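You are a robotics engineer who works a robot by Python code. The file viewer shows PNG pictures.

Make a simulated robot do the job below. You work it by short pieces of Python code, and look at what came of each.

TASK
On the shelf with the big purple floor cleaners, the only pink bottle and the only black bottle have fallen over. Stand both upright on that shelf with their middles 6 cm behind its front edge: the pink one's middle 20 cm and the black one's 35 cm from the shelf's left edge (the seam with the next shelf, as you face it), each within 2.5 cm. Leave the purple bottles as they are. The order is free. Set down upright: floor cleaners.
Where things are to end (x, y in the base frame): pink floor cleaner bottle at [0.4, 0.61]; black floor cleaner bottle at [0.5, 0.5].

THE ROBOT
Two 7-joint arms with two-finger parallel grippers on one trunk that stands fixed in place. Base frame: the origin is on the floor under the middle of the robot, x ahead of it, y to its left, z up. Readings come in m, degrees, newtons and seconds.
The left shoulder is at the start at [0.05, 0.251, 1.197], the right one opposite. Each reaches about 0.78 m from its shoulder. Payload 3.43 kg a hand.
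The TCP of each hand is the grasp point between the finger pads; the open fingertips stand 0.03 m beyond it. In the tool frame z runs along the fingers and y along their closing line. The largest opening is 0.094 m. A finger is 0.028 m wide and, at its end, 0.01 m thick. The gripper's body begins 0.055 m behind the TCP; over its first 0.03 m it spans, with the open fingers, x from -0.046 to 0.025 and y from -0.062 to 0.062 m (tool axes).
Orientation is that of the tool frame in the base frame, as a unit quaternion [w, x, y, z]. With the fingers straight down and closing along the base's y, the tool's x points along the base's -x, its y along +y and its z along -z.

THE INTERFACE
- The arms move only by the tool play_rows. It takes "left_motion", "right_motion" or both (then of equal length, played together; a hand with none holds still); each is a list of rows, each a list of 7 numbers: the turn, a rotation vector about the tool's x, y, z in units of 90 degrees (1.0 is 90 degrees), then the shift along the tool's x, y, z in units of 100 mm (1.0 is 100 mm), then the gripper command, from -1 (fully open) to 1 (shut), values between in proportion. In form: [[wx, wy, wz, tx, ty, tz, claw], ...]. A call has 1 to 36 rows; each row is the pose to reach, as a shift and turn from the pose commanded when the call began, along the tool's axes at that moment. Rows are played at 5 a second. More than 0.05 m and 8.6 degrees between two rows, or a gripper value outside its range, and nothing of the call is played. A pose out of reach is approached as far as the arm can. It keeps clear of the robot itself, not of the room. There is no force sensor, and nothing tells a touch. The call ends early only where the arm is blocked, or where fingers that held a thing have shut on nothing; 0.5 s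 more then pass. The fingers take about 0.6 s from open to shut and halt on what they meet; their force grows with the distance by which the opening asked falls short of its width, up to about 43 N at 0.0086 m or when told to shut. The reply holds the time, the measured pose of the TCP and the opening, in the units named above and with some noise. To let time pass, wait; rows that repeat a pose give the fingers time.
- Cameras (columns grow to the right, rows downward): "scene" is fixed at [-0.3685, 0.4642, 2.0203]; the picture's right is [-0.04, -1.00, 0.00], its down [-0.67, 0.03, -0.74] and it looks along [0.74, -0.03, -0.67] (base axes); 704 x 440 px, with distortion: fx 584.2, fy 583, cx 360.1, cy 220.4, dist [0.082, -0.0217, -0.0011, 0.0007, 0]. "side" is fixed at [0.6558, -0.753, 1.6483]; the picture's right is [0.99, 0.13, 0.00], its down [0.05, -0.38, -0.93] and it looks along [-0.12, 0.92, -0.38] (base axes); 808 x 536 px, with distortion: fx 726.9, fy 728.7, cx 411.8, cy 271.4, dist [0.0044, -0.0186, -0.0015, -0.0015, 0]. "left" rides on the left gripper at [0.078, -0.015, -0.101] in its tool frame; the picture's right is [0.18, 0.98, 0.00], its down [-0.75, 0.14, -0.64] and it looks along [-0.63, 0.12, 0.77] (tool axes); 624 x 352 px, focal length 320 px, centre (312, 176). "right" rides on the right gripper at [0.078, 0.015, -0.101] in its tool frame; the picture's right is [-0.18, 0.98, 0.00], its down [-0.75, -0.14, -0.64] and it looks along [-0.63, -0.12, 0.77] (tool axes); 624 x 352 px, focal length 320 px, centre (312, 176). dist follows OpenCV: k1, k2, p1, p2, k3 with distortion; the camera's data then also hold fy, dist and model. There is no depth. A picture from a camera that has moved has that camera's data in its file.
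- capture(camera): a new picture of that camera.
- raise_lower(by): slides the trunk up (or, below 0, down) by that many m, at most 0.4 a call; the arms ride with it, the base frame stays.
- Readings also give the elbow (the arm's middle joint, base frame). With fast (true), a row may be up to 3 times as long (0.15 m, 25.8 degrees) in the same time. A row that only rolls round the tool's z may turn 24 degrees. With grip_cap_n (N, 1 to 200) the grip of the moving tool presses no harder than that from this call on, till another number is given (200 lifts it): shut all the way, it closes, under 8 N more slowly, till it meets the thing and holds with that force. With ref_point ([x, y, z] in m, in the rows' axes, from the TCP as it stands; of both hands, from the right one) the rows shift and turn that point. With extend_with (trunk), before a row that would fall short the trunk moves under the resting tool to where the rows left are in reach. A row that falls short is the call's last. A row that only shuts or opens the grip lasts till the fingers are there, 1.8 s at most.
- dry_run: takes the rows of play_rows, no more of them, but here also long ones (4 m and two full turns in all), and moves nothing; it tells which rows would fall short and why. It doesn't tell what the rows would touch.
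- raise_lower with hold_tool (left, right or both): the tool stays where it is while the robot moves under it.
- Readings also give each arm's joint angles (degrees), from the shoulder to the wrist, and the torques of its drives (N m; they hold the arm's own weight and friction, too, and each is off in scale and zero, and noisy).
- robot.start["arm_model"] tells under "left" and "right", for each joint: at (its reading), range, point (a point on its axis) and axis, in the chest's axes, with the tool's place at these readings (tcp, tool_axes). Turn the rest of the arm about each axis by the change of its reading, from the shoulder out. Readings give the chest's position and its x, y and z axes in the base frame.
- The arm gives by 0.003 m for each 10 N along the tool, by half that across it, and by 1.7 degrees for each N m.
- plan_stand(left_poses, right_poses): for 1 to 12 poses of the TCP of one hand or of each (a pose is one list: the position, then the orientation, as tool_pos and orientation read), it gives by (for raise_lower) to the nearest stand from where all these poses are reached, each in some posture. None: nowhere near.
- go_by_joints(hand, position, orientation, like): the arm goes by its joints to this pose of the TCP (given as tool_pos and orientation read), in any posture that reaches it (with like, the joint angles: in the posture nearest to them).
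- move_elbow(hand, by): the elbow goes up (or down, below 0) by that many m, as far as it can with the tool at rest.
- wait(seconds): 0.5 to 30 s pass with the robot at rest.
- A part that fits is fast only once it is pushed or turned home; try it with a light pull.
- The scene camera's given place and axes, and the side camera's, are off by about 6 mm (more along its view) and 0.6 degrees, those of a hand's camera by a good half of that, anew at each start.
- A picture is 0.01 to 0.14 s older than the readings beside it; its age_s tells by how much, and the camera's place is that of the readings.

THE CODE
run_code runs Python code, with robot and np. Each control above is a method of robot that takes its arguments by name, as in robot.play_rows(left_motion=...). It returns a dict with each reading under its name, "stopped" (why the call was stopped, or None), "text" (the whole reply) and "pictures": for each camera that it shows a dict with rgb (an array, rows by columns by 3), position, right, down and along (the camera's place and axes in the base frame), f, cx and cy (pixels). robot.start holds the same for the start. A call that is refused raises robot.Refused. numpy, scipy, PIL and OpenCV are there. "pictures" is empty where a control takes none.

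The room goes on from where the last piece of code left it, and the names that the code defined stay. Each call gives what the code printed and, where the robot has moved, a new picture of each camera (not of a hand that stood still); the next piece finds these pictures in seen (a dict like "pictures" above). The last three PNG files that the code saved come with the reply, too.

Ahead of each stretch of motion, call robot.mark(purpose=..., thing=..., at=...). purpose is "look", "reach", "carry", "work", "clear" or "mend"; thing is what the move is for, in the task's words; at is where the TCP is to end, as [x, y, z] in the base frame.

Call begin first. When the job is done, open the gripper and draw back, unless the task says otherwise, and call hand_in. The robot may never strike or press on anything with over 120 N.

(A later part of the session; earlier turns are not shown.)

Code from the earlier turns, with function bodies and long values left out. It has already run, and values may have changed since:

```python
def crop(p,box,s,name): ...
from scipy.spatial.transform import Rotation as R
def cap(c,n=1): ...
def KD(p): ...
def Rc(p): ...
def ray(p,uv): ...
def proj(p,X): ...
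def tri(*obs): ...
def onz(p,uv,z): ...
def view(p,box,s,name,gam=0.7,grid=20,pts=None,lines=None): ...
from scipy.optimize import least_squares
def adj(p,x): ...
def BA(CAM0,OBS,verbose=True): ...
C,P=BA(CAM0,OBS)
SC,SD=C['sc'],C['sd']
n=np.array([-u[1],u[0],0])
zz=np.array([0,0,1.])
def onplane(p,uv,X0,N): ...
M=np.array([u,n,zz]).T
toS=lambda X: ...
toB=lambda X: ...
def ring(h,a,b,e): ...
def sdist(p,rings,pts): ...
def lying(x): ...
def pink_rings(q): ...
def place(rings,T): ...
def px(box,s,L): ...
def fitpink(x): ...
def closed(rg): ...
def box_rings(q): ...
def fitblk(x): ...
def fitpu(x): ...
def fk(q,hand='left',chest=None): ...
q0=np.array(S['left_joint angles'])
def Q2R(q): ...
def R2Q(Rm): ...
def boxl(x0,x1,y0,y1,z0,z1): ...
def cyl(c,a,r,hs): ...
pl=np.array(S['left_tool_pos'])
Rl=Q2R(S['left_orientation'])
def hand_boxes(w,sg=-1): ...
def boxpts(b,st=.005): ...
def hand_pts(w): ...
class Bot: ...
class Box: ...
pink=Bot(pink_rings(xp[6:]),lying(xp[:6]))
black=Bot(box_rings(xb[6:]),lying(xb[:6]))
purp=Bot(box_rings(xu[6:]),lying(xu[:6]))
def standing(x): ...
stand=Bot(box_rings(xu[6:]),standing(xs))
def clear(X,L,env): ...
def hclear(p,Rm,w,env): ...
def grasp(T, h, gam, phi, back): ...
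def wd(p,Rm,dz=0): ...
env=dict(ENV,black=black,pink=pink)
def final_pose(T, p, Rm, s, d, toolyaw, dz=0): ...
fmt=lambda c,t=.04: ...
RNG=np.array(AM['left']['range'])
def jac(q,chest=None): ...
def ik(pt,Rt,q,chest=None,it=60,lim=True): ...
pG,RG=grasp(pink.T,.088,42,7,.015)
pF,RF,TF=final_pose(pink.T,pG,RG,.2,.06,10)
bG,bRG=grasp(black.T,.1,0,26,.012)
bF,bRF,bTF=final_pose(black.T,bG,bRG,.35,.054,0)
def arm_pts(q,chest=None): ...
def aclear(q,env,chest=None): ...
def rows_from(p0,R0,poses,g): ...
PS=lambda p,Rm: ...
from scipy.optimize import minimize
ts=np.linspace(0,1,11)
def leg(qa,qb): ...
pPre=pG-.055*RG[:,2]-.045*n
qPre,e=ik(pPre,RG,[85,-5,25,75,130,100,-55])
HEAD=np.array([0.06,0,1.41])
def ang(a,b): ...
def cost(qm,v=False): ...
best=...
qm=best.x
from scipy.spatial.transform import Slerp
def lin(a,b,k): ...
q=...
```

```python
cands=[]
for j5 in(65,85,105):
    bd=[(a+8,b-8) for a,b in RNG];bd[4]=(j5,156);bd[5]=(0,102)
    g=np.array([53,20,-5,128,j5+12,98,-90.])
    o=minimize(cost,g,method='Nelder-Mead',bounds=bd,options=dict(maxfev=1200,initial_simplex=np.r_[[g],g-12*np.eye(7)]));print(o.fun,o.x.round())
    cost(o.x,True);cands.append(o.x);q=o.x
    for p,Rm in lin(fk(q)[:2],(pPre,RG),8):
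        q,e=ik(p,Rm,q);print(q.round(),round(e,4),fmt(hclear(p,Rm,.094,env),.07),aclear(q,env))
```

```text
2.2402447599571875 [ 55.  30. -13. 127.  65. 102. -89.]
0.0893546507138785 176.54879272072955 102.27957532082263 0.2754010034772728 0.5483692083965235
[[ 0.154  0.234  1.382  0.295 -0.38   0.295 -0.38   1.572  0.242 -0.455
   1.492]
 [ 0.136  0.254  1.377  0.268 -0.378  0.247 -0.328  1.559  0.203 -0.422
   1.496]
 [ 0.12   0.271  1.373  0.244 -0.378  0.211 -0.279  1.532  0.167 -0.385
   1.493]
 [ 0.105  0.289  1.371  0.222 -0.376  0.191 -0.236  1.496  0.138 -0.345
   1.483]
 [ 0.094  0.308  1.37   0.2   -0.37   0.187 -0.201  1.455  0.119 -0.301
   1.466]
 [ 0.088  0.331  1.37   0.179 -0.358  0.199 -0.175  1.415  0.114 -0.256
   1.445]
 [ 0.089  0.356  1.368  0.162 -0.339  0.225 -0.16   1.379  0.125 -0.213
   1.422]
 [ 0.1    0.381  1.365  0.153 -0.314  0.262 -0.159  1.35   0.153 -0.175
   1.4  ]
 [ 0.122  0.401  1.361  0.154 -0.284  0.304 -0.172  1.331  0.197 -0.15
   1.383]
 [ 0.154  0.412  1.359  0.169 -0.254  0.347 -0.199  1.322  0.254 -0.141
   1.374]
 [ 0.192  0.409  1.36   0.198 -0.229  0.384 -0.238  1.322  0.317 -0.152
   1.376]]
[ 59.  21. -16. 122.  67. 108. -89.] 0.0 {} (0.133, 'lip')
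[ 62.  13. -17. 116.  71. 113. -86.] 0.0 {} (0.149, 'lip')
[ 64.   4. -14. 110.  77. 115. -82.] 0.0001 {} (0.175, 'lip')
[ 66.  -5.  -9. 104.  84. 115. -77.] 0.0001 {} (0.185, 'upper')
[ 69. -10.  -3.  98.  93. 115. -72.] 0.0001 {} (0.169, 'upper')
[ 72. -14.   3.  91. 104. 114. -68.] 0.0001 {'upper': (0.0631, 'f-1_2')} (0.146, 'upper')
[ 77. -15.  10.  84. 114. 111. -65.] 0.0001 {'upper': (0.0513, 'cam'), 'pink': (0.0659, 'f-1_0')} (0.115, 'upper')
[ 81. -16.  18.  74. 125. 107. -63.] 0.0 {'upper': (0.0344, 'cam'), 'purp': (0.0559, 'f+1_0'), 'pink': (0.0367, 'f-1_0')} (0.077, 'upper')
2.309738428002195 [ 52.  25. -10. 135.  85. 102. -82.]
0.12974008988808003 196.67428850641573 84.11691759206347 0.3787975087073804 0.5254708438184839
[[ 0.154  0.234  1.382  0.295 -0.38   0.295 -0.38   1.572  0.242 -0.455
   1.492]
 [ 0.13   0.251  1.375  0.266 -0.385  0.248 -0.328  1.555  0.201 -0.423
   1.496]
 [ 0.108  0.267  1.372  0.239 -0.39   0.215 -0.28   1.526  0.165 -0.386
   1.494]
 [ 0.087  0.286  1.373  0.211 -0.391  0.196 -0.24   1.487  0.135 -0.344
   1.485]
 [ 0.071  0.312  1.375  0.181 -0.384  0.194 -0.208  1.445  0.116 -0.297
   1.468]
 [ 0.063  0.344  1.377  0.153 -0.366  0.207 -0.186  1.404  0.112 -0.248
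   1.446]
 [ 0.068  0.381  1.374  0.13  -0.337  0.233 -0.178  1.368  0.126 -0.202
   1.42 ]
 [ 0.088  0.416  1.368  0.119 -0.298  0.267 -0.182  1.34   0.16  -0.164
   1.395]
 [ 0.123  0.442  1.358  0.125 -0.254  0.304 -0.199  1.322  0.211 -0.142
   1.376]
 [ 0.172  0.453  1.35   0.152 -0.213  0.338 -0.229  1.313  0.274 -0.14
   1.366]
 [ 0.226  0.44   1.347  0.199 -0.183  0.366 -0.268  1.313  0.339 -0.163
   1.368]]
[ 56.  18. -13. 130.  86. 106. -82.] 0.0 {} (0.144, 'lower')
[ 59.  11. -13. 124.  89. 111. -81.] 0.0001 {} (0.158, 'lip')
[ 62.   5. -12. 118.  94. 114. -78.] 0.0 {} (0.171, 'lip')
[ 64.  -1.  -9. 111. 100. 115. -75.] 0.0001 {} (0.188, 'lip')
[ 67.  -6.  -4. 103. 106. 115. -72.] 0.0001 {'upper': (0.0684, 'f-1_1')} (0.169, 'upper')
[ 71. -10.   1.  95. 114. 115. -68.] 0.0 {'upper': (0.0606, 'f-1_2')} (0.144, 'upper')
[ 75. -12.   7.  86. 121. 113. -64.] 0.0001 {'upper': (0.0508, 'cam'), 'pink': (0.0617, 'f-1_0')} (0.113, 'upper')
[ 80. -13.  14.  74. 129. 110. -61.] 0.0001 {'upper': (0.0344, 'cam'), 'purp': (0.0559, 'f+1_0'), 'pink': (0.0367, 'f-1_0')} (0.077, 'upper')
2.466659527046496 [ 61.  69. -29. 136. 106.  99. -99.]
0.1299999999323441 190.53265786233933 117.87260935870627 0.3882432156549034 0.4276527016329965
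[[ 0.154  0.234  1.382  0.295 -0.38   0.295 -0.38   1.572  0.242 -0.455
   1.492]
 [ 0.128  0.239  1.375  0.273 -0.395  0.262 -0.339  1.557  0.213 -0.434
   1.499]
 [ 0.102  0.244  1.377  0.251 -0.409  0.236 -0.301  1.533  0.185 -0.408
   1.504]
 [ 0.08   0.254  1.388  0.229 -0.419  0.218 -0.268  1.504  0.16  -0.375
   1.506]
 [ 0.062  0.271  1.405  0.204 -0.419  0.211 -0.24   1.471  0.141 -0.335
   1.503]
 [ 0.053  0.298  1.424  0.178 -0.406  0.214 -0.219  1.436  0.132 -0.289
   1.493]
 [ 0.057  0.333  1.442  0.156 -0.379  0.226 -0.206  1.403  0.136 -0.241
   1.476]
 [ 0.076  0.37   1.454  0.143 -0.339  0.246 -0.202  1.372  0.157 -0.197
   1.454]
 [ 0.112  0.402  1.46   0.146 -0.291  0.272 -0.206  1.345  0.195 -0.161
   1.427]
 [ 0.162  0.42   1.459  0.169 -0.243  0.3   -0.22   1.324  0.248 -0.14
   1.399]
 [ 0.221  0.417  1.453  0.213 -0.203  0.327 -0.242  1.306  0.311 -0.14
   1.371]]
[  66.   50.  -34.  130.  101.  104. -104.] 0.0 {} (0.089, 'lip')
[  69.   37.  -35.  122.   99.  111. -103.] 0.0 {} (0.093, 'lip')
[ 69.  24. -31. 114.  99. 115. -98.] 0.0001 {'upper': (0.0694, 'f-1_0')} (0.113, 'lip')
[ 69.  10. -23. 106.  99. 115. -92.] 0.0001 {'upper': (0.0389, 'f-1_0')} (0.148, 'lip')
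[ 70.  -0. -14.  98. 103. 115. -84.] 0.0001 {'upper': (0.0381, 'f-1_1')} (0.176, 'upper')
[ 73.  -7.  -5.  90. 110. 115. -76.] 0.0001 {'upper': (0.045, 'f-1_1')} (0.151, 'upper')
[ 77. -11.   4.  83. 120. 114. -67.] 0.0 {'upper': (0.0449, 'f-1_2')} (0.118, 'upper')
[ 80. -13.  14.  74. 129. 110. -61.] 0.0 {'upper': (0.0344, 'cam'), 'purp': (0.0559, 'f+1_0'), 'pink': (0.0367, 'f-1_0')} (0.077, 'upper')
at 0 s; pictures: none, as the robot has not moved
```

```python
qm=np.array([55,22,-14,128,68,98,-92.])
cost(qm,True)
pm,Rm_,_,_=fk(qm)
robot.mark(purpose='reach',thing='pink floor cleaner bottle',at=[float(v) for v in pG])
try:
    r=robot.go_by_joints(hand='left',position=[float(v) for v in pm],orientation=R2Q(Rm_),like=[float(v) for v in qm]);print(r['text']);last=r
except robot.Refused as e: print('refused',e)
```

```text
0.09998886388273673 189.8888641731627 94.15589483629135 0.2951518676650797 0.5862202010654122
[[ 0.154  0.234  1.382  0.295 -0.38   0.295 -0.38   1.572  0.242 -0.455
   1.492]
 [ 0.136  0.254  1.377  0.268 -0.378  0.245 -0.324  1.558  0.2   -0.419
   1.496]
 [ 0.12   0.272  1.373  0.244 -0.376  0.208 -0.272  1.528  0.163 -0.379
   1.491]
 [ 0.106  0.291  1.372  0.221 -0.374  0.189 -0.227  1.488  0.134 -0.335
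   1.478]
 [ 0.096  0.312  1.372  0.199 -0.366  0.188 -0.191  1.444  0.116 -0.288
   1.458]
 [ 0.092  0.337  1.372  0.178 -0.351  0.205 -0.166  1.401  0.114 -0.24
   1.434]
 [ 0.097  0.364  1.37   0.163 -0.329  0.236 -0.154  1.364  0.131 -0.195
   1.407]
 [ 0.113  0.389  1.366  0.156 -0.3    0.278 -0.158  1.336  0.166 -0.159
   1.383]
 [ 0.14   0.407  1.361  0.162 -0.268  0.323 -0.176  1.319  0.219 -0.137
   1.366]
 [ 0.177  0.413  1.358  0.184 -0.237  0.367 -0.21   1.313  0.283 -0.135
   1.359]
 [ 0.218  0.401  1.361  0.222 -0.216  0.402 -0.257  1.317  0.352 -0.157
   1.364]]
refused it found no way there; nothing moved
at 0 s; pictures: scene, side
```

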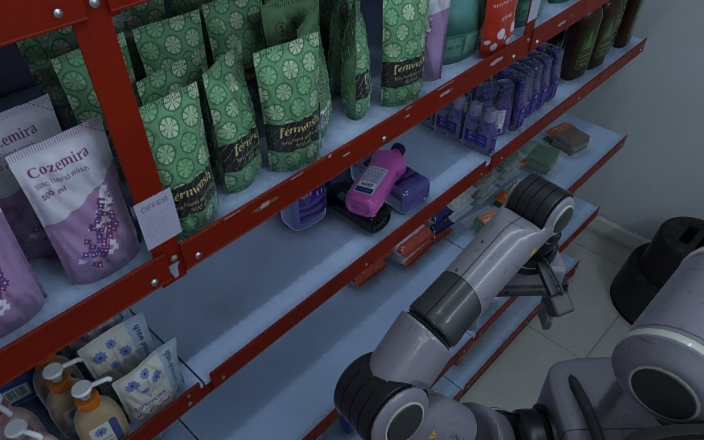

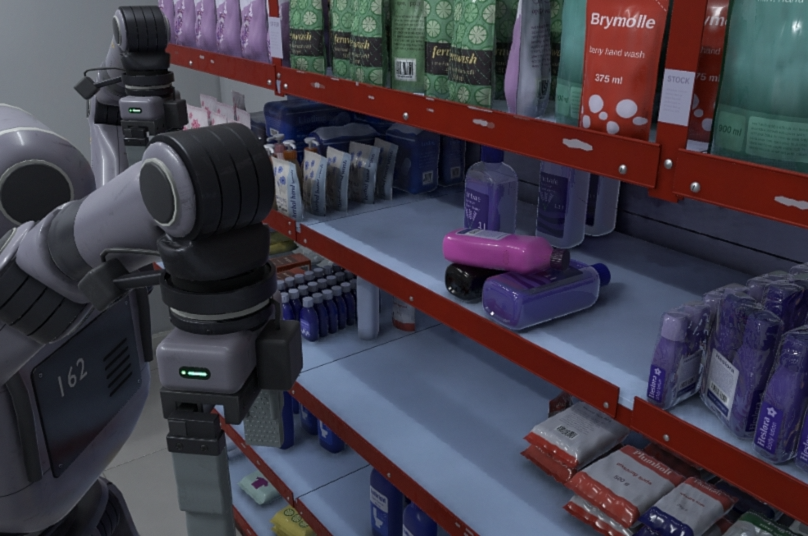

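```python
pF,RF,TF=final_pose(pink.T,pG,RG,.2,.06,25)
def dry(poses,p0=None,R0=None):
    p0=pl if p0 is None else p0;R0=Rl if R0 is None else R0
    try: return robot.dry_run(left_motion=rows_from(p0,R0,poses,-1))['text'].replace('; with extend_with the robot looks for a place from which the rows are in reach','')
    except robot.Refused as e: return 'refused '+str(e)
for qq in [qm]+cands+[np.array([62,51,-9,122,22,107,-113.]),np.array([50,9,-17,134,52,104,-101.])]:
    path=[fk(q0+(qq-q0)*t)[:2] for t in np.linspace(0,1,21)[1:]]
    print(qq.round(),dry(path+[(pPre,RG),(pG,RG),(pF,RF)]))
q=q0
for p,Rm in [fk(q0+(qm-q0)*t)[:2] for t in np.linspace(0,1,21)[1:]]:
    q,e=ik(p,Rm,q);print(q.round(),round(e,4),toS(fk(q)[2][3]).round(2))
```

```text
[ 55.  22. -14. 128.  68.  98. -92.] left hand would fall short: row 21, 23 (row 21: joint 6 at its end (1 is at the shoulder); short by 0.297 m and 223.0 degrees; another posture of the arm reaches the last pose)
[ 55.  30. -13. 127.  65. 102. -89.] left hand would fall short: row 21, 23 (row 21: joint 6 at its end (1 is at the shoulder); short by 0.321 m and 217.0 degrees; another posture of the arm reaches the last pose)
[ 52.  25. -10. 135.  85. 102. -82.] left hand would fall short: row 21, 22, 23 (row 21: the arm would meet the robot's body; short by 0.282 m and 218.0 degrees; another posture of the arm reaches the last pose)
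[ 61.  69. -29. 136. 106.  99. -99.] left hand would fall short: row 21, 22, 23 (row 21: joint 1, 6 at its end (1 is at the shoulder); short by 0.406 m and 278.0 degrees; another posture of the arm reaches the last pose)
[  62.   51.   -9.  122.   22.  107. -113.] left hand would fall short: row 21, 23 (row 21: joint 6 at its end (1 is at the shoulder); short by 0.406 m and 196.0 degrees; another posture of the arm reaches the last pose)
[  50.    9.  -17.  134.   52.  104. -101.] left hand would fall short: row 21, 22, 23 (row 21: joint 6 at its end (1 is at the shoulder); short by 0.31 m and 233.0 degrees; another posture of the arm reaches the last pose)
[  19.  135.   43.  106.   -9.  114. -127.] 0.0 [ 0.03 -0.34  1.41]
[  21.  129.   40.  107.   -5.  114. -125.] 0.0 [ 0.01 -0.32  1.39]
[  22.  123.   38.  108.   -1.  113. -123.] 0.0 [ 0.   -0.31  1.36]
[  24.  117.   35.  109.    3.  112. -121.] 0.0 [-0.01 -0.29  1.34]
[  25.  111.   33.  110.    7.  111. -119.] 0.0 [-0.01 -0.27  1.31]
[  27.  105.   31.  112.   11.  110. -117.] 0.0 [-0.01 -0.26  1.28]
[  27.   99.   29.  113.   15.  109. -115.] 0.0 [-0.01 -0.24  1.25]
[  27.   93.   28.  114.   19.  108. -114.] 0.0 [ 0.   -0.23  1.23]
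[  26.   88.   27.  115.   24.  108. -113.] 0.0 [ 0.01 -0.22  1.21]
[  25.   85.   25.  116.   29.  108. -114.] 0.0 [ 0.01 -0.22  1.19]
[  23.   84.   22.  117.   34.  111. -117.] 0.0 [ 0.02 -0.21  1.18]
[  23.   86.   17.  119.   40.  115. -121.] 0.0004 [ 0.02 -0.21  1.19]
[   0.   92.   31.  119.   46.  115. -128.] 0.0425 [ 0.01 -0.22  1.22]
[ -42.   94.   70.  120.   50.  115. -129.] 0.0687 [ 0.02 -0.21  1.22]
[ -66.   97.   93.  121.   55.  115. -127.] 0.0832 [ 0.04 -0.2   1.22]
[ -66.  102.   93.  122.   59.  115. -127.] 0.1056 [ 0.06 -0.19  1.23]
[ -66.  106.   95.  123.   62.  115. -126.] 0.1271 [ 0.08 -0.18  1.24]
[ -66.  111.   98.  124.   65.  115. -124.] 0.1489 [ 0.1  -0.17  1.25]
[ -66.  117.  102.  126.   67.  115. -123.] 0.1722 [ 0.12 -0.16  1.26]
[ -66.  123.  106.  128.   68.  115. -121.] 0.1966 [ 0.15 -0.16  1.27]
at 0 s; pictures: scene, side
```

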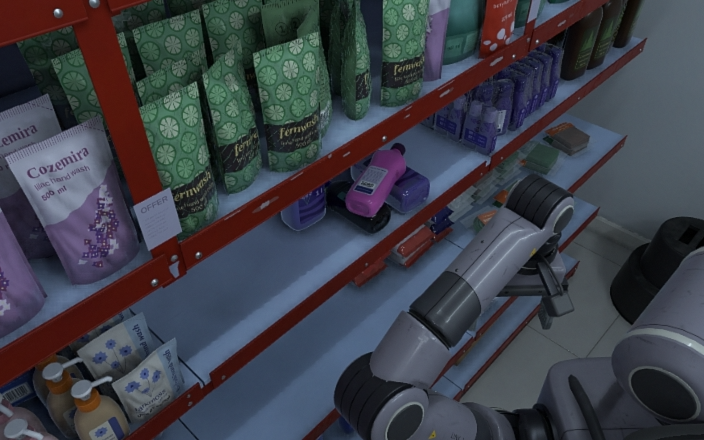

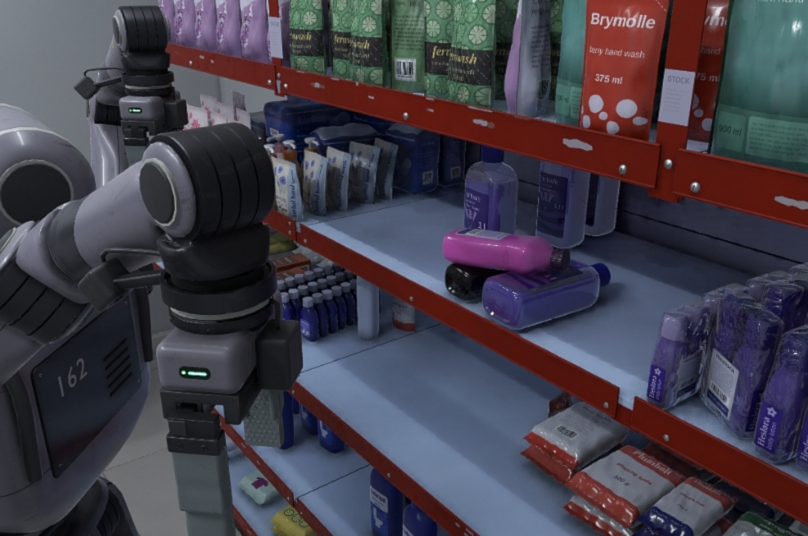

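```python
def rows_from(p0,R0,poses,g):
    gs=np.broadcast_to(g,len(poses));out=[];prev=np.zeros(3)
    for (p,Rm),gi in zip(poses,gs):
        rv=R.from_matrix(R0.T@Rm).as_rotvec();a=np.linalg.norm(rv)
        if a>1e-6:
            alt=rv*(1-2*np.pi/a)
            if np.linalg.norm(alt-prev)<np.linalg.norm(rv-prev): rv=alt
        prev=rv;out.append(list(map(float,np.r_[rv/(np.pi/2),R0.T@(p-p0)/.1,gi])))
    return out
pOut=(pF-.09*RF[:,2],RF)
bPre=(bG-.03*bRG[:,2]-.08*n+.01*zz,bRG)
rest=lambda:[(pG,RG)]+lin((pG,RG),(pF,RF),4)+[pOut]+lin(pOut,bPre,4)+[(bG,bRG)]+lin((bG,bRG),(bF,bRF),4)
print('direct',dry(lin((pl,Rl),(pPre,RG),10)+rest()))
for qq in [qm]+cands+[np.array([62,51,-9,122,22,107,-113.]),np.array([50,9,-17,134,52,104,-101.])]:
    path=[fk(q0+(qq-q0)*t)[:2] for t in np.linspace(0,1,15)[1:]]
    print(qq.round(),dry(path+lin(path[-1],(pPre,RG),6)+rest()))
```

```text
direct left hand would fall short: row 21, 22, 25 (row 21: joint 1, 2 at its end (1 is at the shoulder); short by 0.034 m and 0.0 degrees; another posture of the arm reaches the last pose)
[ 55.  22. -14. 128.  68.  98. -92.] left hand would fall short: row 26 (row 26: the arm would meet the robot's body; short by 0.021 m and 0.0 degrees; another posture of the arm reaches the last pose)
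[ 55.  30. -13. 127.  65. 102. -89.] left hand would fall short: row 26 (row 26: the arm would meet the robot's body; short by 0.011 m and 0.0 degrees; another posture of the arm reaches the last pose)
[ 52.  25. -10. 135.  85. 102. -82.] left hand would fall short: row 26 (row 26: the arm would meet the robot's body; short by 0.022 m and 0.0 degrees; another posture of the arm reaches the last pose)
[ 61.  69. -29. 136. 106.  99. -99.] left hand would fall short: row 15, 16, 17, 18, 19, 20, 21, 22, 23, 24, 25, 26, 27, 28, 29, 30, 31, 32, 33, 34, 35 (row 15: joint 1, 6 at its end (1 is at the shoulder); short by 0.069 m and 27.0 degrees; another posture of the arm reaches the last pose)
[  62.   51.   -9.  122.   22.  107. -113.] left hand would fall short: row 16, 17, 18, 19, 20, 21, 22, 23, 24 (row 16: the arm would meet the robot's body; short by 0.014 m and 5.0 degrees; another posture of the arm reaches the last pose)
[  50.    9.  -17.  134.   52.  104. -101.] left hand would fall short: row 26 (row 26: the arm would meet the robot's body; short by 0.023 m and 0.0 degrees; another posture of the arm reaches the last pose)
at 0 s; pictures: scene, side
```

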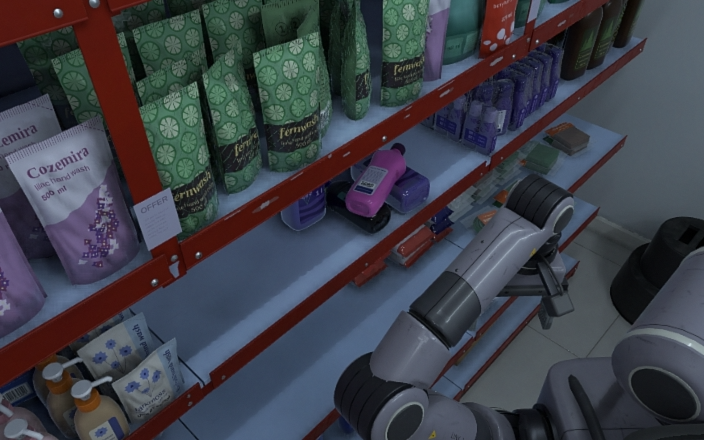

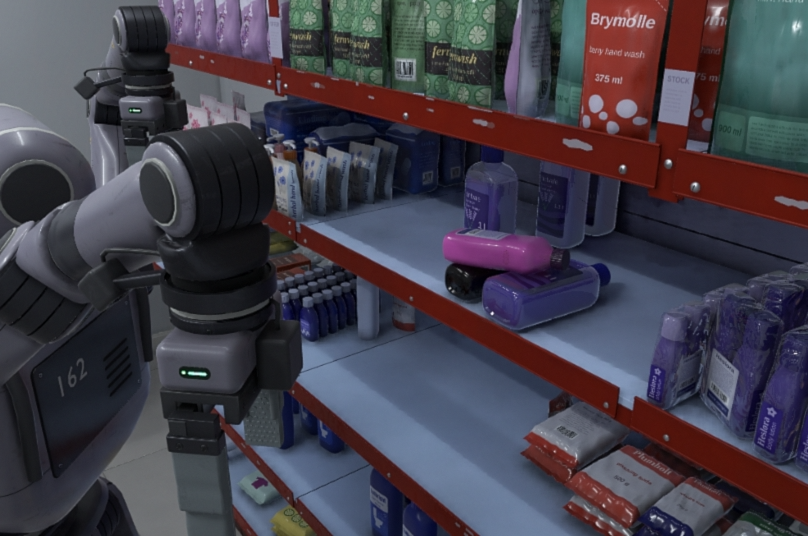

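```python
def bez(Q,t):
    Q=[np.array(q,float) for q in Q]
    while len(Q)>1: Q=[a+(b-a)*t for a,b in zip(Q[:-1],Q[1:])]
    return Q[0]
from scipy.interpolate import CubicSpline, PchipInterpolator
RPre=grasp(pink.T,.088,48,7,.015)[1]
pPre=pG-.05*RG[:,2]-.04*n
qPre,e=ik(pPre,RPre,[85,-5,25,75,130,100,-55]);print(qPre,toS(pPre))
def jpath(x,tt): return CubicSpline([0,.33,.66,1],np.array([q0,x[:7],x[7:],qPre]),bc_type='natural')(tt)
def res(x,v=False):
    Qs=jpath(x,np.linspace(0,1,19));out=[fk(q) for q in Qs]
    Pp=np.array([o[0] for o in out]);W=np.array([o[2][5] for o in out]);Rs=[o[1] for o in out];Cm=np.array([o[0]+o[1]@[.09,-.015,-.11] for o in out])
    rv=np.array([R.from_matrix(a.T@b).as_rotvec() for a,b in zip(Rs[:-1],Rs[1:])])
    ua=np.array([min(np.linalg.norm(o[0]+.03*o[1][:,2]-(o[2][1]+(o[2][3]-o[2][1])*t)) for t in(0,.25,.5)) for o in out])
    h=lambda a:np.maximum(0,a)
    r=np.r_[np.diff(Pp,axis=0).ravel(),.5*np.diff(W,axis=0).ravel(),.25*rv.ravel(),.001*np.diff(Qs,axis=0).ravel(),3*h(.165-ua),3*h(toS(W)[:,1]+.14),3*h(toS(Cm)[:,1]+np.linspace(.2,.06,19)),.02*h(Qs[2:,5]-110),.02*h(Qs[:,3]-127),.02*h(-16-Qs[:,1])]
    if v:
        print('rot',np.degrees(np.linalg.norm(rv,axis=1).sum()),'len',np.linalg.norm(np.diff(Pp,axis=0),axis=1).sum())
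        for q,p,w in zip(Qs,Pp,W):print(q.round(),toS(p).round(3),toS(w).round(3),aclear(q,env))
    return r
o=least_squares(res,np.r_[q0+(qm-q0)*.55,qm+(qPre-qm)*.1],x_scale=10,max_nfev=25);xj=o.x;res(xj,True)
def resample(poses,dmax=.04,amax=7.8,ease=True,N=None):
    Pp=np.array([p for p,_ in poses]);Rs=R.from_matrix([r for _,r in poses])
    st=np.maximum(np.linalg.norm(np.diff(Pp,axis=0),axis=1)/dmax,np.degrees((Rs[:-1].inv()*Rs[1:]).magnitude())/amax)+1e-9
    c=np.r_[0,np.cumsum(st)];k=int(np.ceil(c[-1]+(1.0 if ease else 0))) if N is None else N
    w=np.ones(k)
    if ease and k>2: w[0]=w[-1]=.5
    tt=np.minimum(np.cumsum(w)/w.sum()*c[-1],c[-1]);sl=Slerp(c,Rs)
    return [(np.array([np.interp(t,c,Pp[:,i]) for i in range(3)]),sl(t).as_matrix()) for t in tt]
dense=[fk(q)[:2] for q in jpath(xj,np.linspace(0,1,120))]
app=resample(dense);print(len(app),dry(app))
for ty in(25,35,45):
    pF,RF,TF=final_pose(pink.T,pG,RG,.2,.06,ty);pOut=(pF-.075*RF[:,2],RF)
    print(ty,dry(resample(dense,N=20)+rest()))
```

```text
[ 77.5677 -14.6018  14.2069  76.7816 124.9595 103.4285 -62.3341] [ 0.5348 -0.0049  1.2669]
rot 270.8312211312713 len 0.5745332866348094
[  18.  142.   46.  105.  -13.  115. -129.] [ 0.295 -0.38   1.382] [ 0.295 -0.38   1.572] (0.273, 'postL')
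[  24.  132.   37.  107.   -8.  112. -129.] [ 0.272 -0.369  1.376] [ 0.242 -0.329  1.56 ] (0.252, 'postL')
[  30.  121.   28.  109.   -3.  110. -129.] [ 0.255 -0.361  1.369] [ 0.202 -0.282  1.534] (0.217, 'upper')
[  36.  111.   20.  111.    1.  107. -129.] [ 0.243 -0.355  1.363] [ 0.179 -0.238  1.499] (0.173, 'upper')
[  42.  100.   13.  112.    6.  105. -127.] [ 0.234 -0.349  1.36 ] [ 0.176 -0.2    1.462] (0.135, 'upper')
[  47.   87.    7.  113.   10.  104. -125.] [ 0.228 -0.344  1.357] [ 0.192 -0.17   1.426] (0.105, 'upper')
[  51.   74.    2.  114.   14.  104. -121.] [ 0.223 -0.335  1.356] [ 0.224 -0.15   1.396] (0.088, 'upper')
[  55.   60.   -1.  113.   17.  104. -116.] [ 0.22  -0.323  1.353] [ 0.267 -0.14   1.375] (0.085, 'upper')
[  58.   45.   -3.  113.   21.  105. -110.] [ 0.222 -0.306  1.35 ] [ 0.316 -0.142  1.362] (0.092, 'upper')
[  60.   31.   -3.  111.   25.  107. -104.] [ 0.228 -0.285  1.345] [ 0.364 -0.153  1.357] (0.104, 'upper')
[ 62.  17.  -3. 109.  30. 108. -97.] [ 0.241 -0.26   1.339] [ 0.407 -0.17   1.358] (0.119, 'upper')
[ 64.   5.  -2. 106.  37. 109. -90.] [ 0.261 -0.232  1.334] [ 0.443 -0.188  1.364] (0.133, 'upper')
[ 66.  -4.  -0. 103.  45. 110. -84.] [ 0.287 -0.2    1.328] [ 0.472 -0.202  1.371] (0.145, 'upper')
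[ 67. -10.   2.  99.  55. 110. -79.] [ 0.318 -0.164  1.322] [ 0.494 -0.21   1.378] (0.151, 'upper')
[ 69. -14.   4.  95.  67. 110. -75.] [ 0.355 -0.125  1.315] [ 0.511 -0.21   1.384] (0.149, 'upper')
[ 71. -16.   6.  91.  80. 109. -71.] [ 0.396 -0.087  1.306] [ 0.523 -0.202  1.388] (0.14, 'upper')
[ 73. -17.   9.  86.  94. 107. -68.] [ 0.441 -0.051  1.293] [ 0.532 -0.187  1.391] (0.125, 'upper')
[ 75. -16.  12.  82. 110. 105. -65.] [ 0.487 -0.023  1.28 ] [ 0.536 -0.168  1.392] (0.106, 'upper')
[ 78. -15.  14.  77. 125. 103. -62.] [ 0.535 -0.005  1.267] [ 0.539 -0.147  1.393] (0.085, 'upper')
36 left hand would fall short: row 15, 16, 17, 18, 19, 20, 21, 22, 23, 24, 25, 26, 27, 28, 29, 30, 31, 32, 33, 34, 35, 36 (row 15: joint 6 at its end (1 is at the shoulder); short by 0.007 m and 7.0 degrees; another posture of the arm reaches the last pose)
25 left hand would fall short: row 9, 10, 11, 12, 13, 14, 15, 16, 17, 18, 19, 20, 21, 22, 23, 24, 25, 26, 27, 28, 29, 30, 31, 32, 33, 34, 35 (row 9: joint 6 at its end (1 is at the shoulder); short by 0.016 m and 16.0 degrees; another posture of the arm reaches the last pose)
35 left hand would fall short: row 9, 10, 11, 12, 13, 14, 15, 16, 17, 18, 19, 20, 21, 22, 23, 24, 25, 26, 27, 28, 29, 30, 31, 32, 33, 34, 35 (row 9: joint 6 at its end (1 is at the shoulder); short by 0.016 m and 16.0 degrees; another posture of the arm reaches the last pose)
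45 left hand would fall short: row 9, 10, 11, 12, 13, 14, 15, 16, 17, 18, 19, 20, 21, 22, 23, 24, 25, 26, 27, 28, 29, 30, 31, 32, 33, 34, 35 (row 9: joint 6 at its end (1 is at the shoulder); short by 0.016 m and 16.0 degrees; another posture of the arm reaches the last pose)
at 0 s; pictures: scene, side
```

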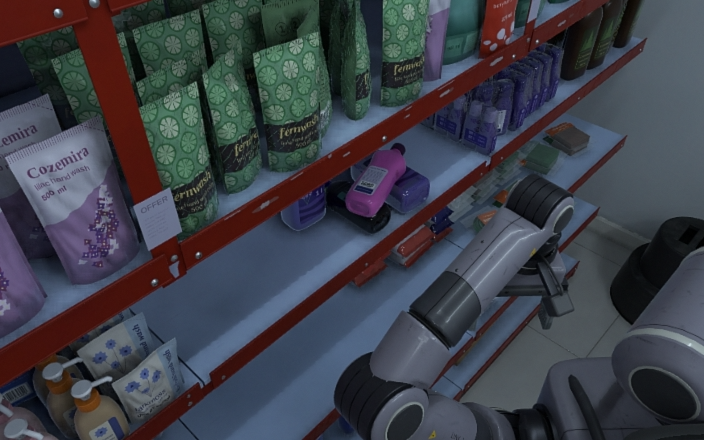

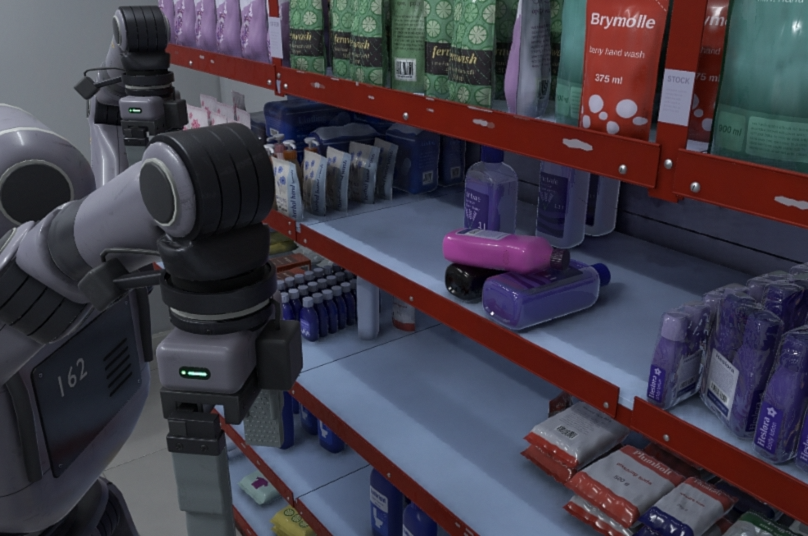

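```python
def blendpath(Qs,fr=.35,k=30):
    Qs=[np.array(q,float) for q in Qs];out=[Qs[0]];cur=Qs[0]
    for a,b,c in zip(Qs[:-2],Qs[1:-1],Qs[2:]):
        s=b+(a-b)*fr;e=b+(c-b)*fr
        out+=[cur+(s-cur)*t for t in np.arange(1,k+1)/k]+[bez([s,b,e],t) for t in np.arange(1,k+1)/k];cur=e
    return out+[cur+(Qs[-1]-cur)*t for t in np.arange(1,k+1)/k]
pF,RF,TF=final_pose(pink.T,pG,RG,.2,.06,35);pOut=(pF-.075*RF[:,2],RF)
V={}
for i,qq in enumerate([[55,22,-14,128,68,98,-92],[50,9,-17,134,52,104,-101],[50,5,-8,128,55,100,-90],[45,5,0,125,55,98,-85],[50,0,-5,122,50,96,-85],[50,10,-10,128,65,95,-88]]):
    Qs=blendpath([q0,qq,qPre],.25);dense=[fk(q)[:2] for q in Qs];app=resample(dense,amax=8.35);V[i]=(Qs,dense,app)
    print(i,qq,len(app),min(aclear(q,env) for q in Qs[::4]),'\n   ',dry(app[:36])[:200],'\n   ',dry(resample(dense,N=20)+rest())[:200])
```

```text
0 [55, 22, -14, 128, 68, 98, -92] 35 (0.085, 'upper') 
    every row is in reach 
    every row is in reach
1 [50, 9, -17, 134, 52, 104, -101] 34 (0.088, 'upper') 
    every row is in reach 
    every row is in reach
2 [50, 5, -8, 128, 55, 100, -90] 34 (0.087, 'upper') 
    every row is in reach 
    every row is in reach
3 [45, 5, 0, 125, 55, 98, -85] 34 (0.086, 'upper') 
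    every row is in reach 
    every row is in reach
4 [50, 0, -5, 122, 50, 96, -85] 35 (0.079, 'upper') 
    every row is in reach 
    every row is in reach
5 [50, 10, -10, 128, 65, 95, -88] 35 (0.087, 'upper') 
    every row is in reach 
    every row is in reach
at 0 s; pictures: scene, side
```

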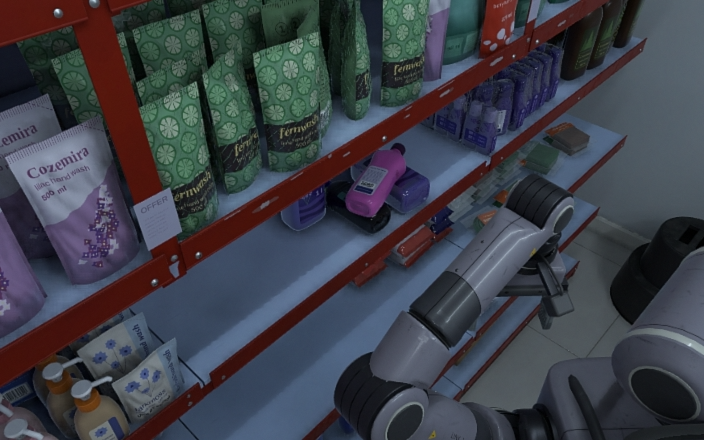

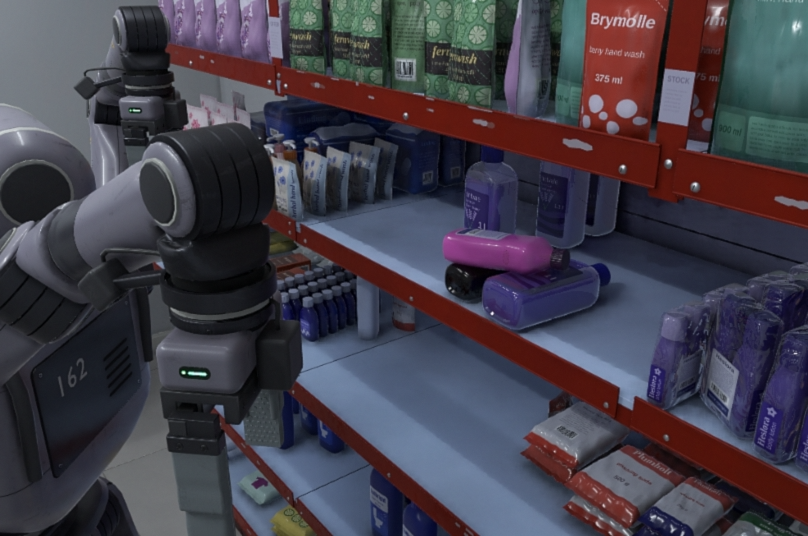

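```python
app=V[2][2]
print(min(min(v[0] for v in hclear(p,Rm,.094,env).values()) for p,Rm in app))
CMD=[pl.copy(),Rl.copy()]
def play(poses,g,**kw):
    global last
    rows=rows_from(CMD[0],CMD[1],poses,g)
    r=robot.play_rows(left_motion=rows,**kw);last=r
    pm=np.array(r['left_tool_pos']);Rm=Q2R(r['left_orientation'])
    if r['stopped'] is None: CMD[0],CMD[1]=poses[-1][0].copy(),poses[-1][1].copy()
    else: print(r['text']);CMD[0],CMD[1]=pm,Rm
    print('stopped',r['stopped'],'t',r['clock'],'tcp',toS(pm),'err',(pm-poses[-1][0])@M,np.degrees(R.from_matrix(Rm@poses[-1][1].T).as_rotvec())@M,'w',r['left_width'])
    print(r['left_joint angles'],r['left_joint torques'],'elbow',toS(r['left_elbow']),'chest',r['chest position'])
    return r
robot.mark(purpose='reach',thing='pink floor cleaner bottle',at=[float(v) for v in pG])
r=play(app,-1)
print(r['text'])
```

```text
0.0229
stopped None t 7.3 tcp [ 0.5345 -0.0068  1.2659] err [-0.0004 -0.002  -0.001 ] [ 0.0275  0.0087 -0.2851] w 0.0937
[78.4, -18.3, 19.4, 77.3, 119.9, 100.1, -64.8] [14.64, -0.29, -2.76, 3.85, 0.01, -0.76, -0.04] elbow [ 0.4714 -0.3015  1.1564] chest [-0.0004, 0.0007, 1.1973]
clock: 7.3
left_tool_pos: [0.5874, 0.3269, 1.2659]
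left_orientation: [-0.358, 0.882, -0.234, 0.199]
left_width: 0.0937
left_joint angles: [78.4, -18.3, 19.4, 77.3, 119.9, 100.1, -64.8]
left_joint torques: [14.64, -0.29, -2.76, 3.85, 0.01, -0.76, -0.04]
left_elbow: [0.3339, 0.1639, 1.1564]
right_tool_pos: [0.4867, -0.3613, 1.3429]
right_orientation: [0.001, -0.001, 1.0, 0.0]
right_width: 0.094
right_joint angles: [134.2, -7.9, 108.8, 41.5, 51.6, 115.1, 145.1]
right_joint torques: [11.82, 0.12, -1.31, -2.89, 0.05, 0.09, 0.26]
right_elbow: [0.2665, -0.2273, 1.3996]
left joints allow a turn about the tool's z of: [120.0, -20.0]
trunk travel left (down, up): [-0.412, 0.019]
chest position: [-0.0004, 0.0007, 1.1973]
chest axes: [[1.0, 0.0, 0.0], [0.0, 1.0, -0.0001], [0.0, 0.0001, 1.0]]
at 7 s; pictures: scene, left, side
```

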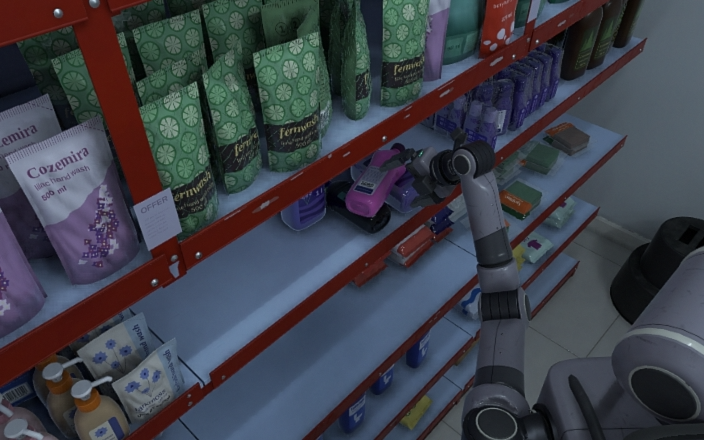

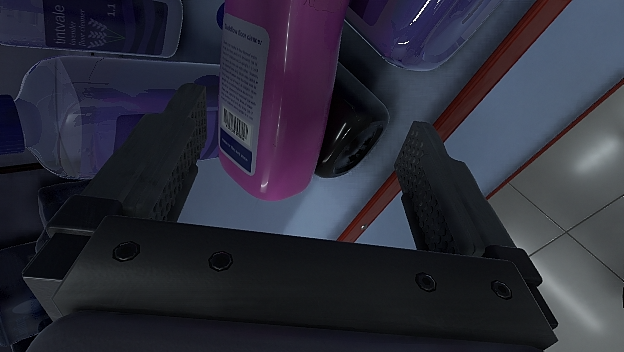

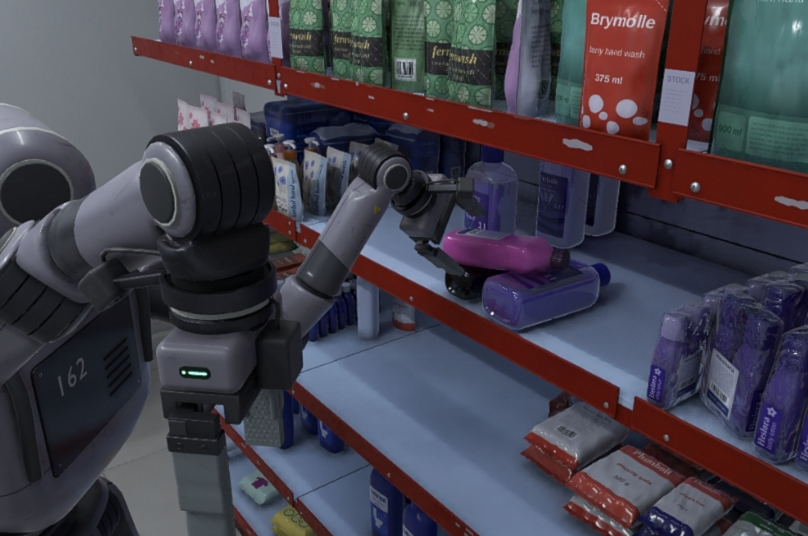

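```python
def cap(c,n=1):
    ps=[robot.capture(camera=c)['pictures'][c] for i in range(n)]
    p=dict(ps[-1]); p['rgb']=np.mean([q['rgb'].astype(float) for q in ps],0).round().astype(np.uint8)
    for k in('position','right','down','along'): p[k]=np.mean([q[k] for q in ps],0)
    return p
lf1=cap('left',8);sc1=cap('scene',8);sd1=cap('side',8)
print(robot.capture(camera='left')['text'])
allr=lambda:closed(place(pink.rings,pink.T)+place(black.rings,black.T)+place(purp.rings,purp.T)+place(stand.rings,stand.T))
def front(p,L): return [l for l in L if ((np.array(l)-p['position'])@p['along']).min()>.02]
view(lf1,(0,0,624,352),2.5,'a.png',gam=.5,grid=20,lines=front(lf1,allr()),pts=[P['shM'],P['lab1'],P['lab2'],P['lab3']])
view(lf1,(190,0,490,250),5,'b.png',gam=.5,grid=10)
pm=np.array(last['left_tool_pos']);Rm=Q2R(last['left_orientation'])
HL=lambda p,Rm,w:[l@Rm.T+p for k,b in hand_boxes(w).items() if k[0]=='f' for l in boxl(*b)]
view(dict(SD,rgb=sd1['rgb']),(350,130,560,330),6,'c.png',gam=.5,grid=10,lines=HL(pm,Rm,.094))
```

```text
taken
at 7 s; pictures: a.png, b.png, c.png
```

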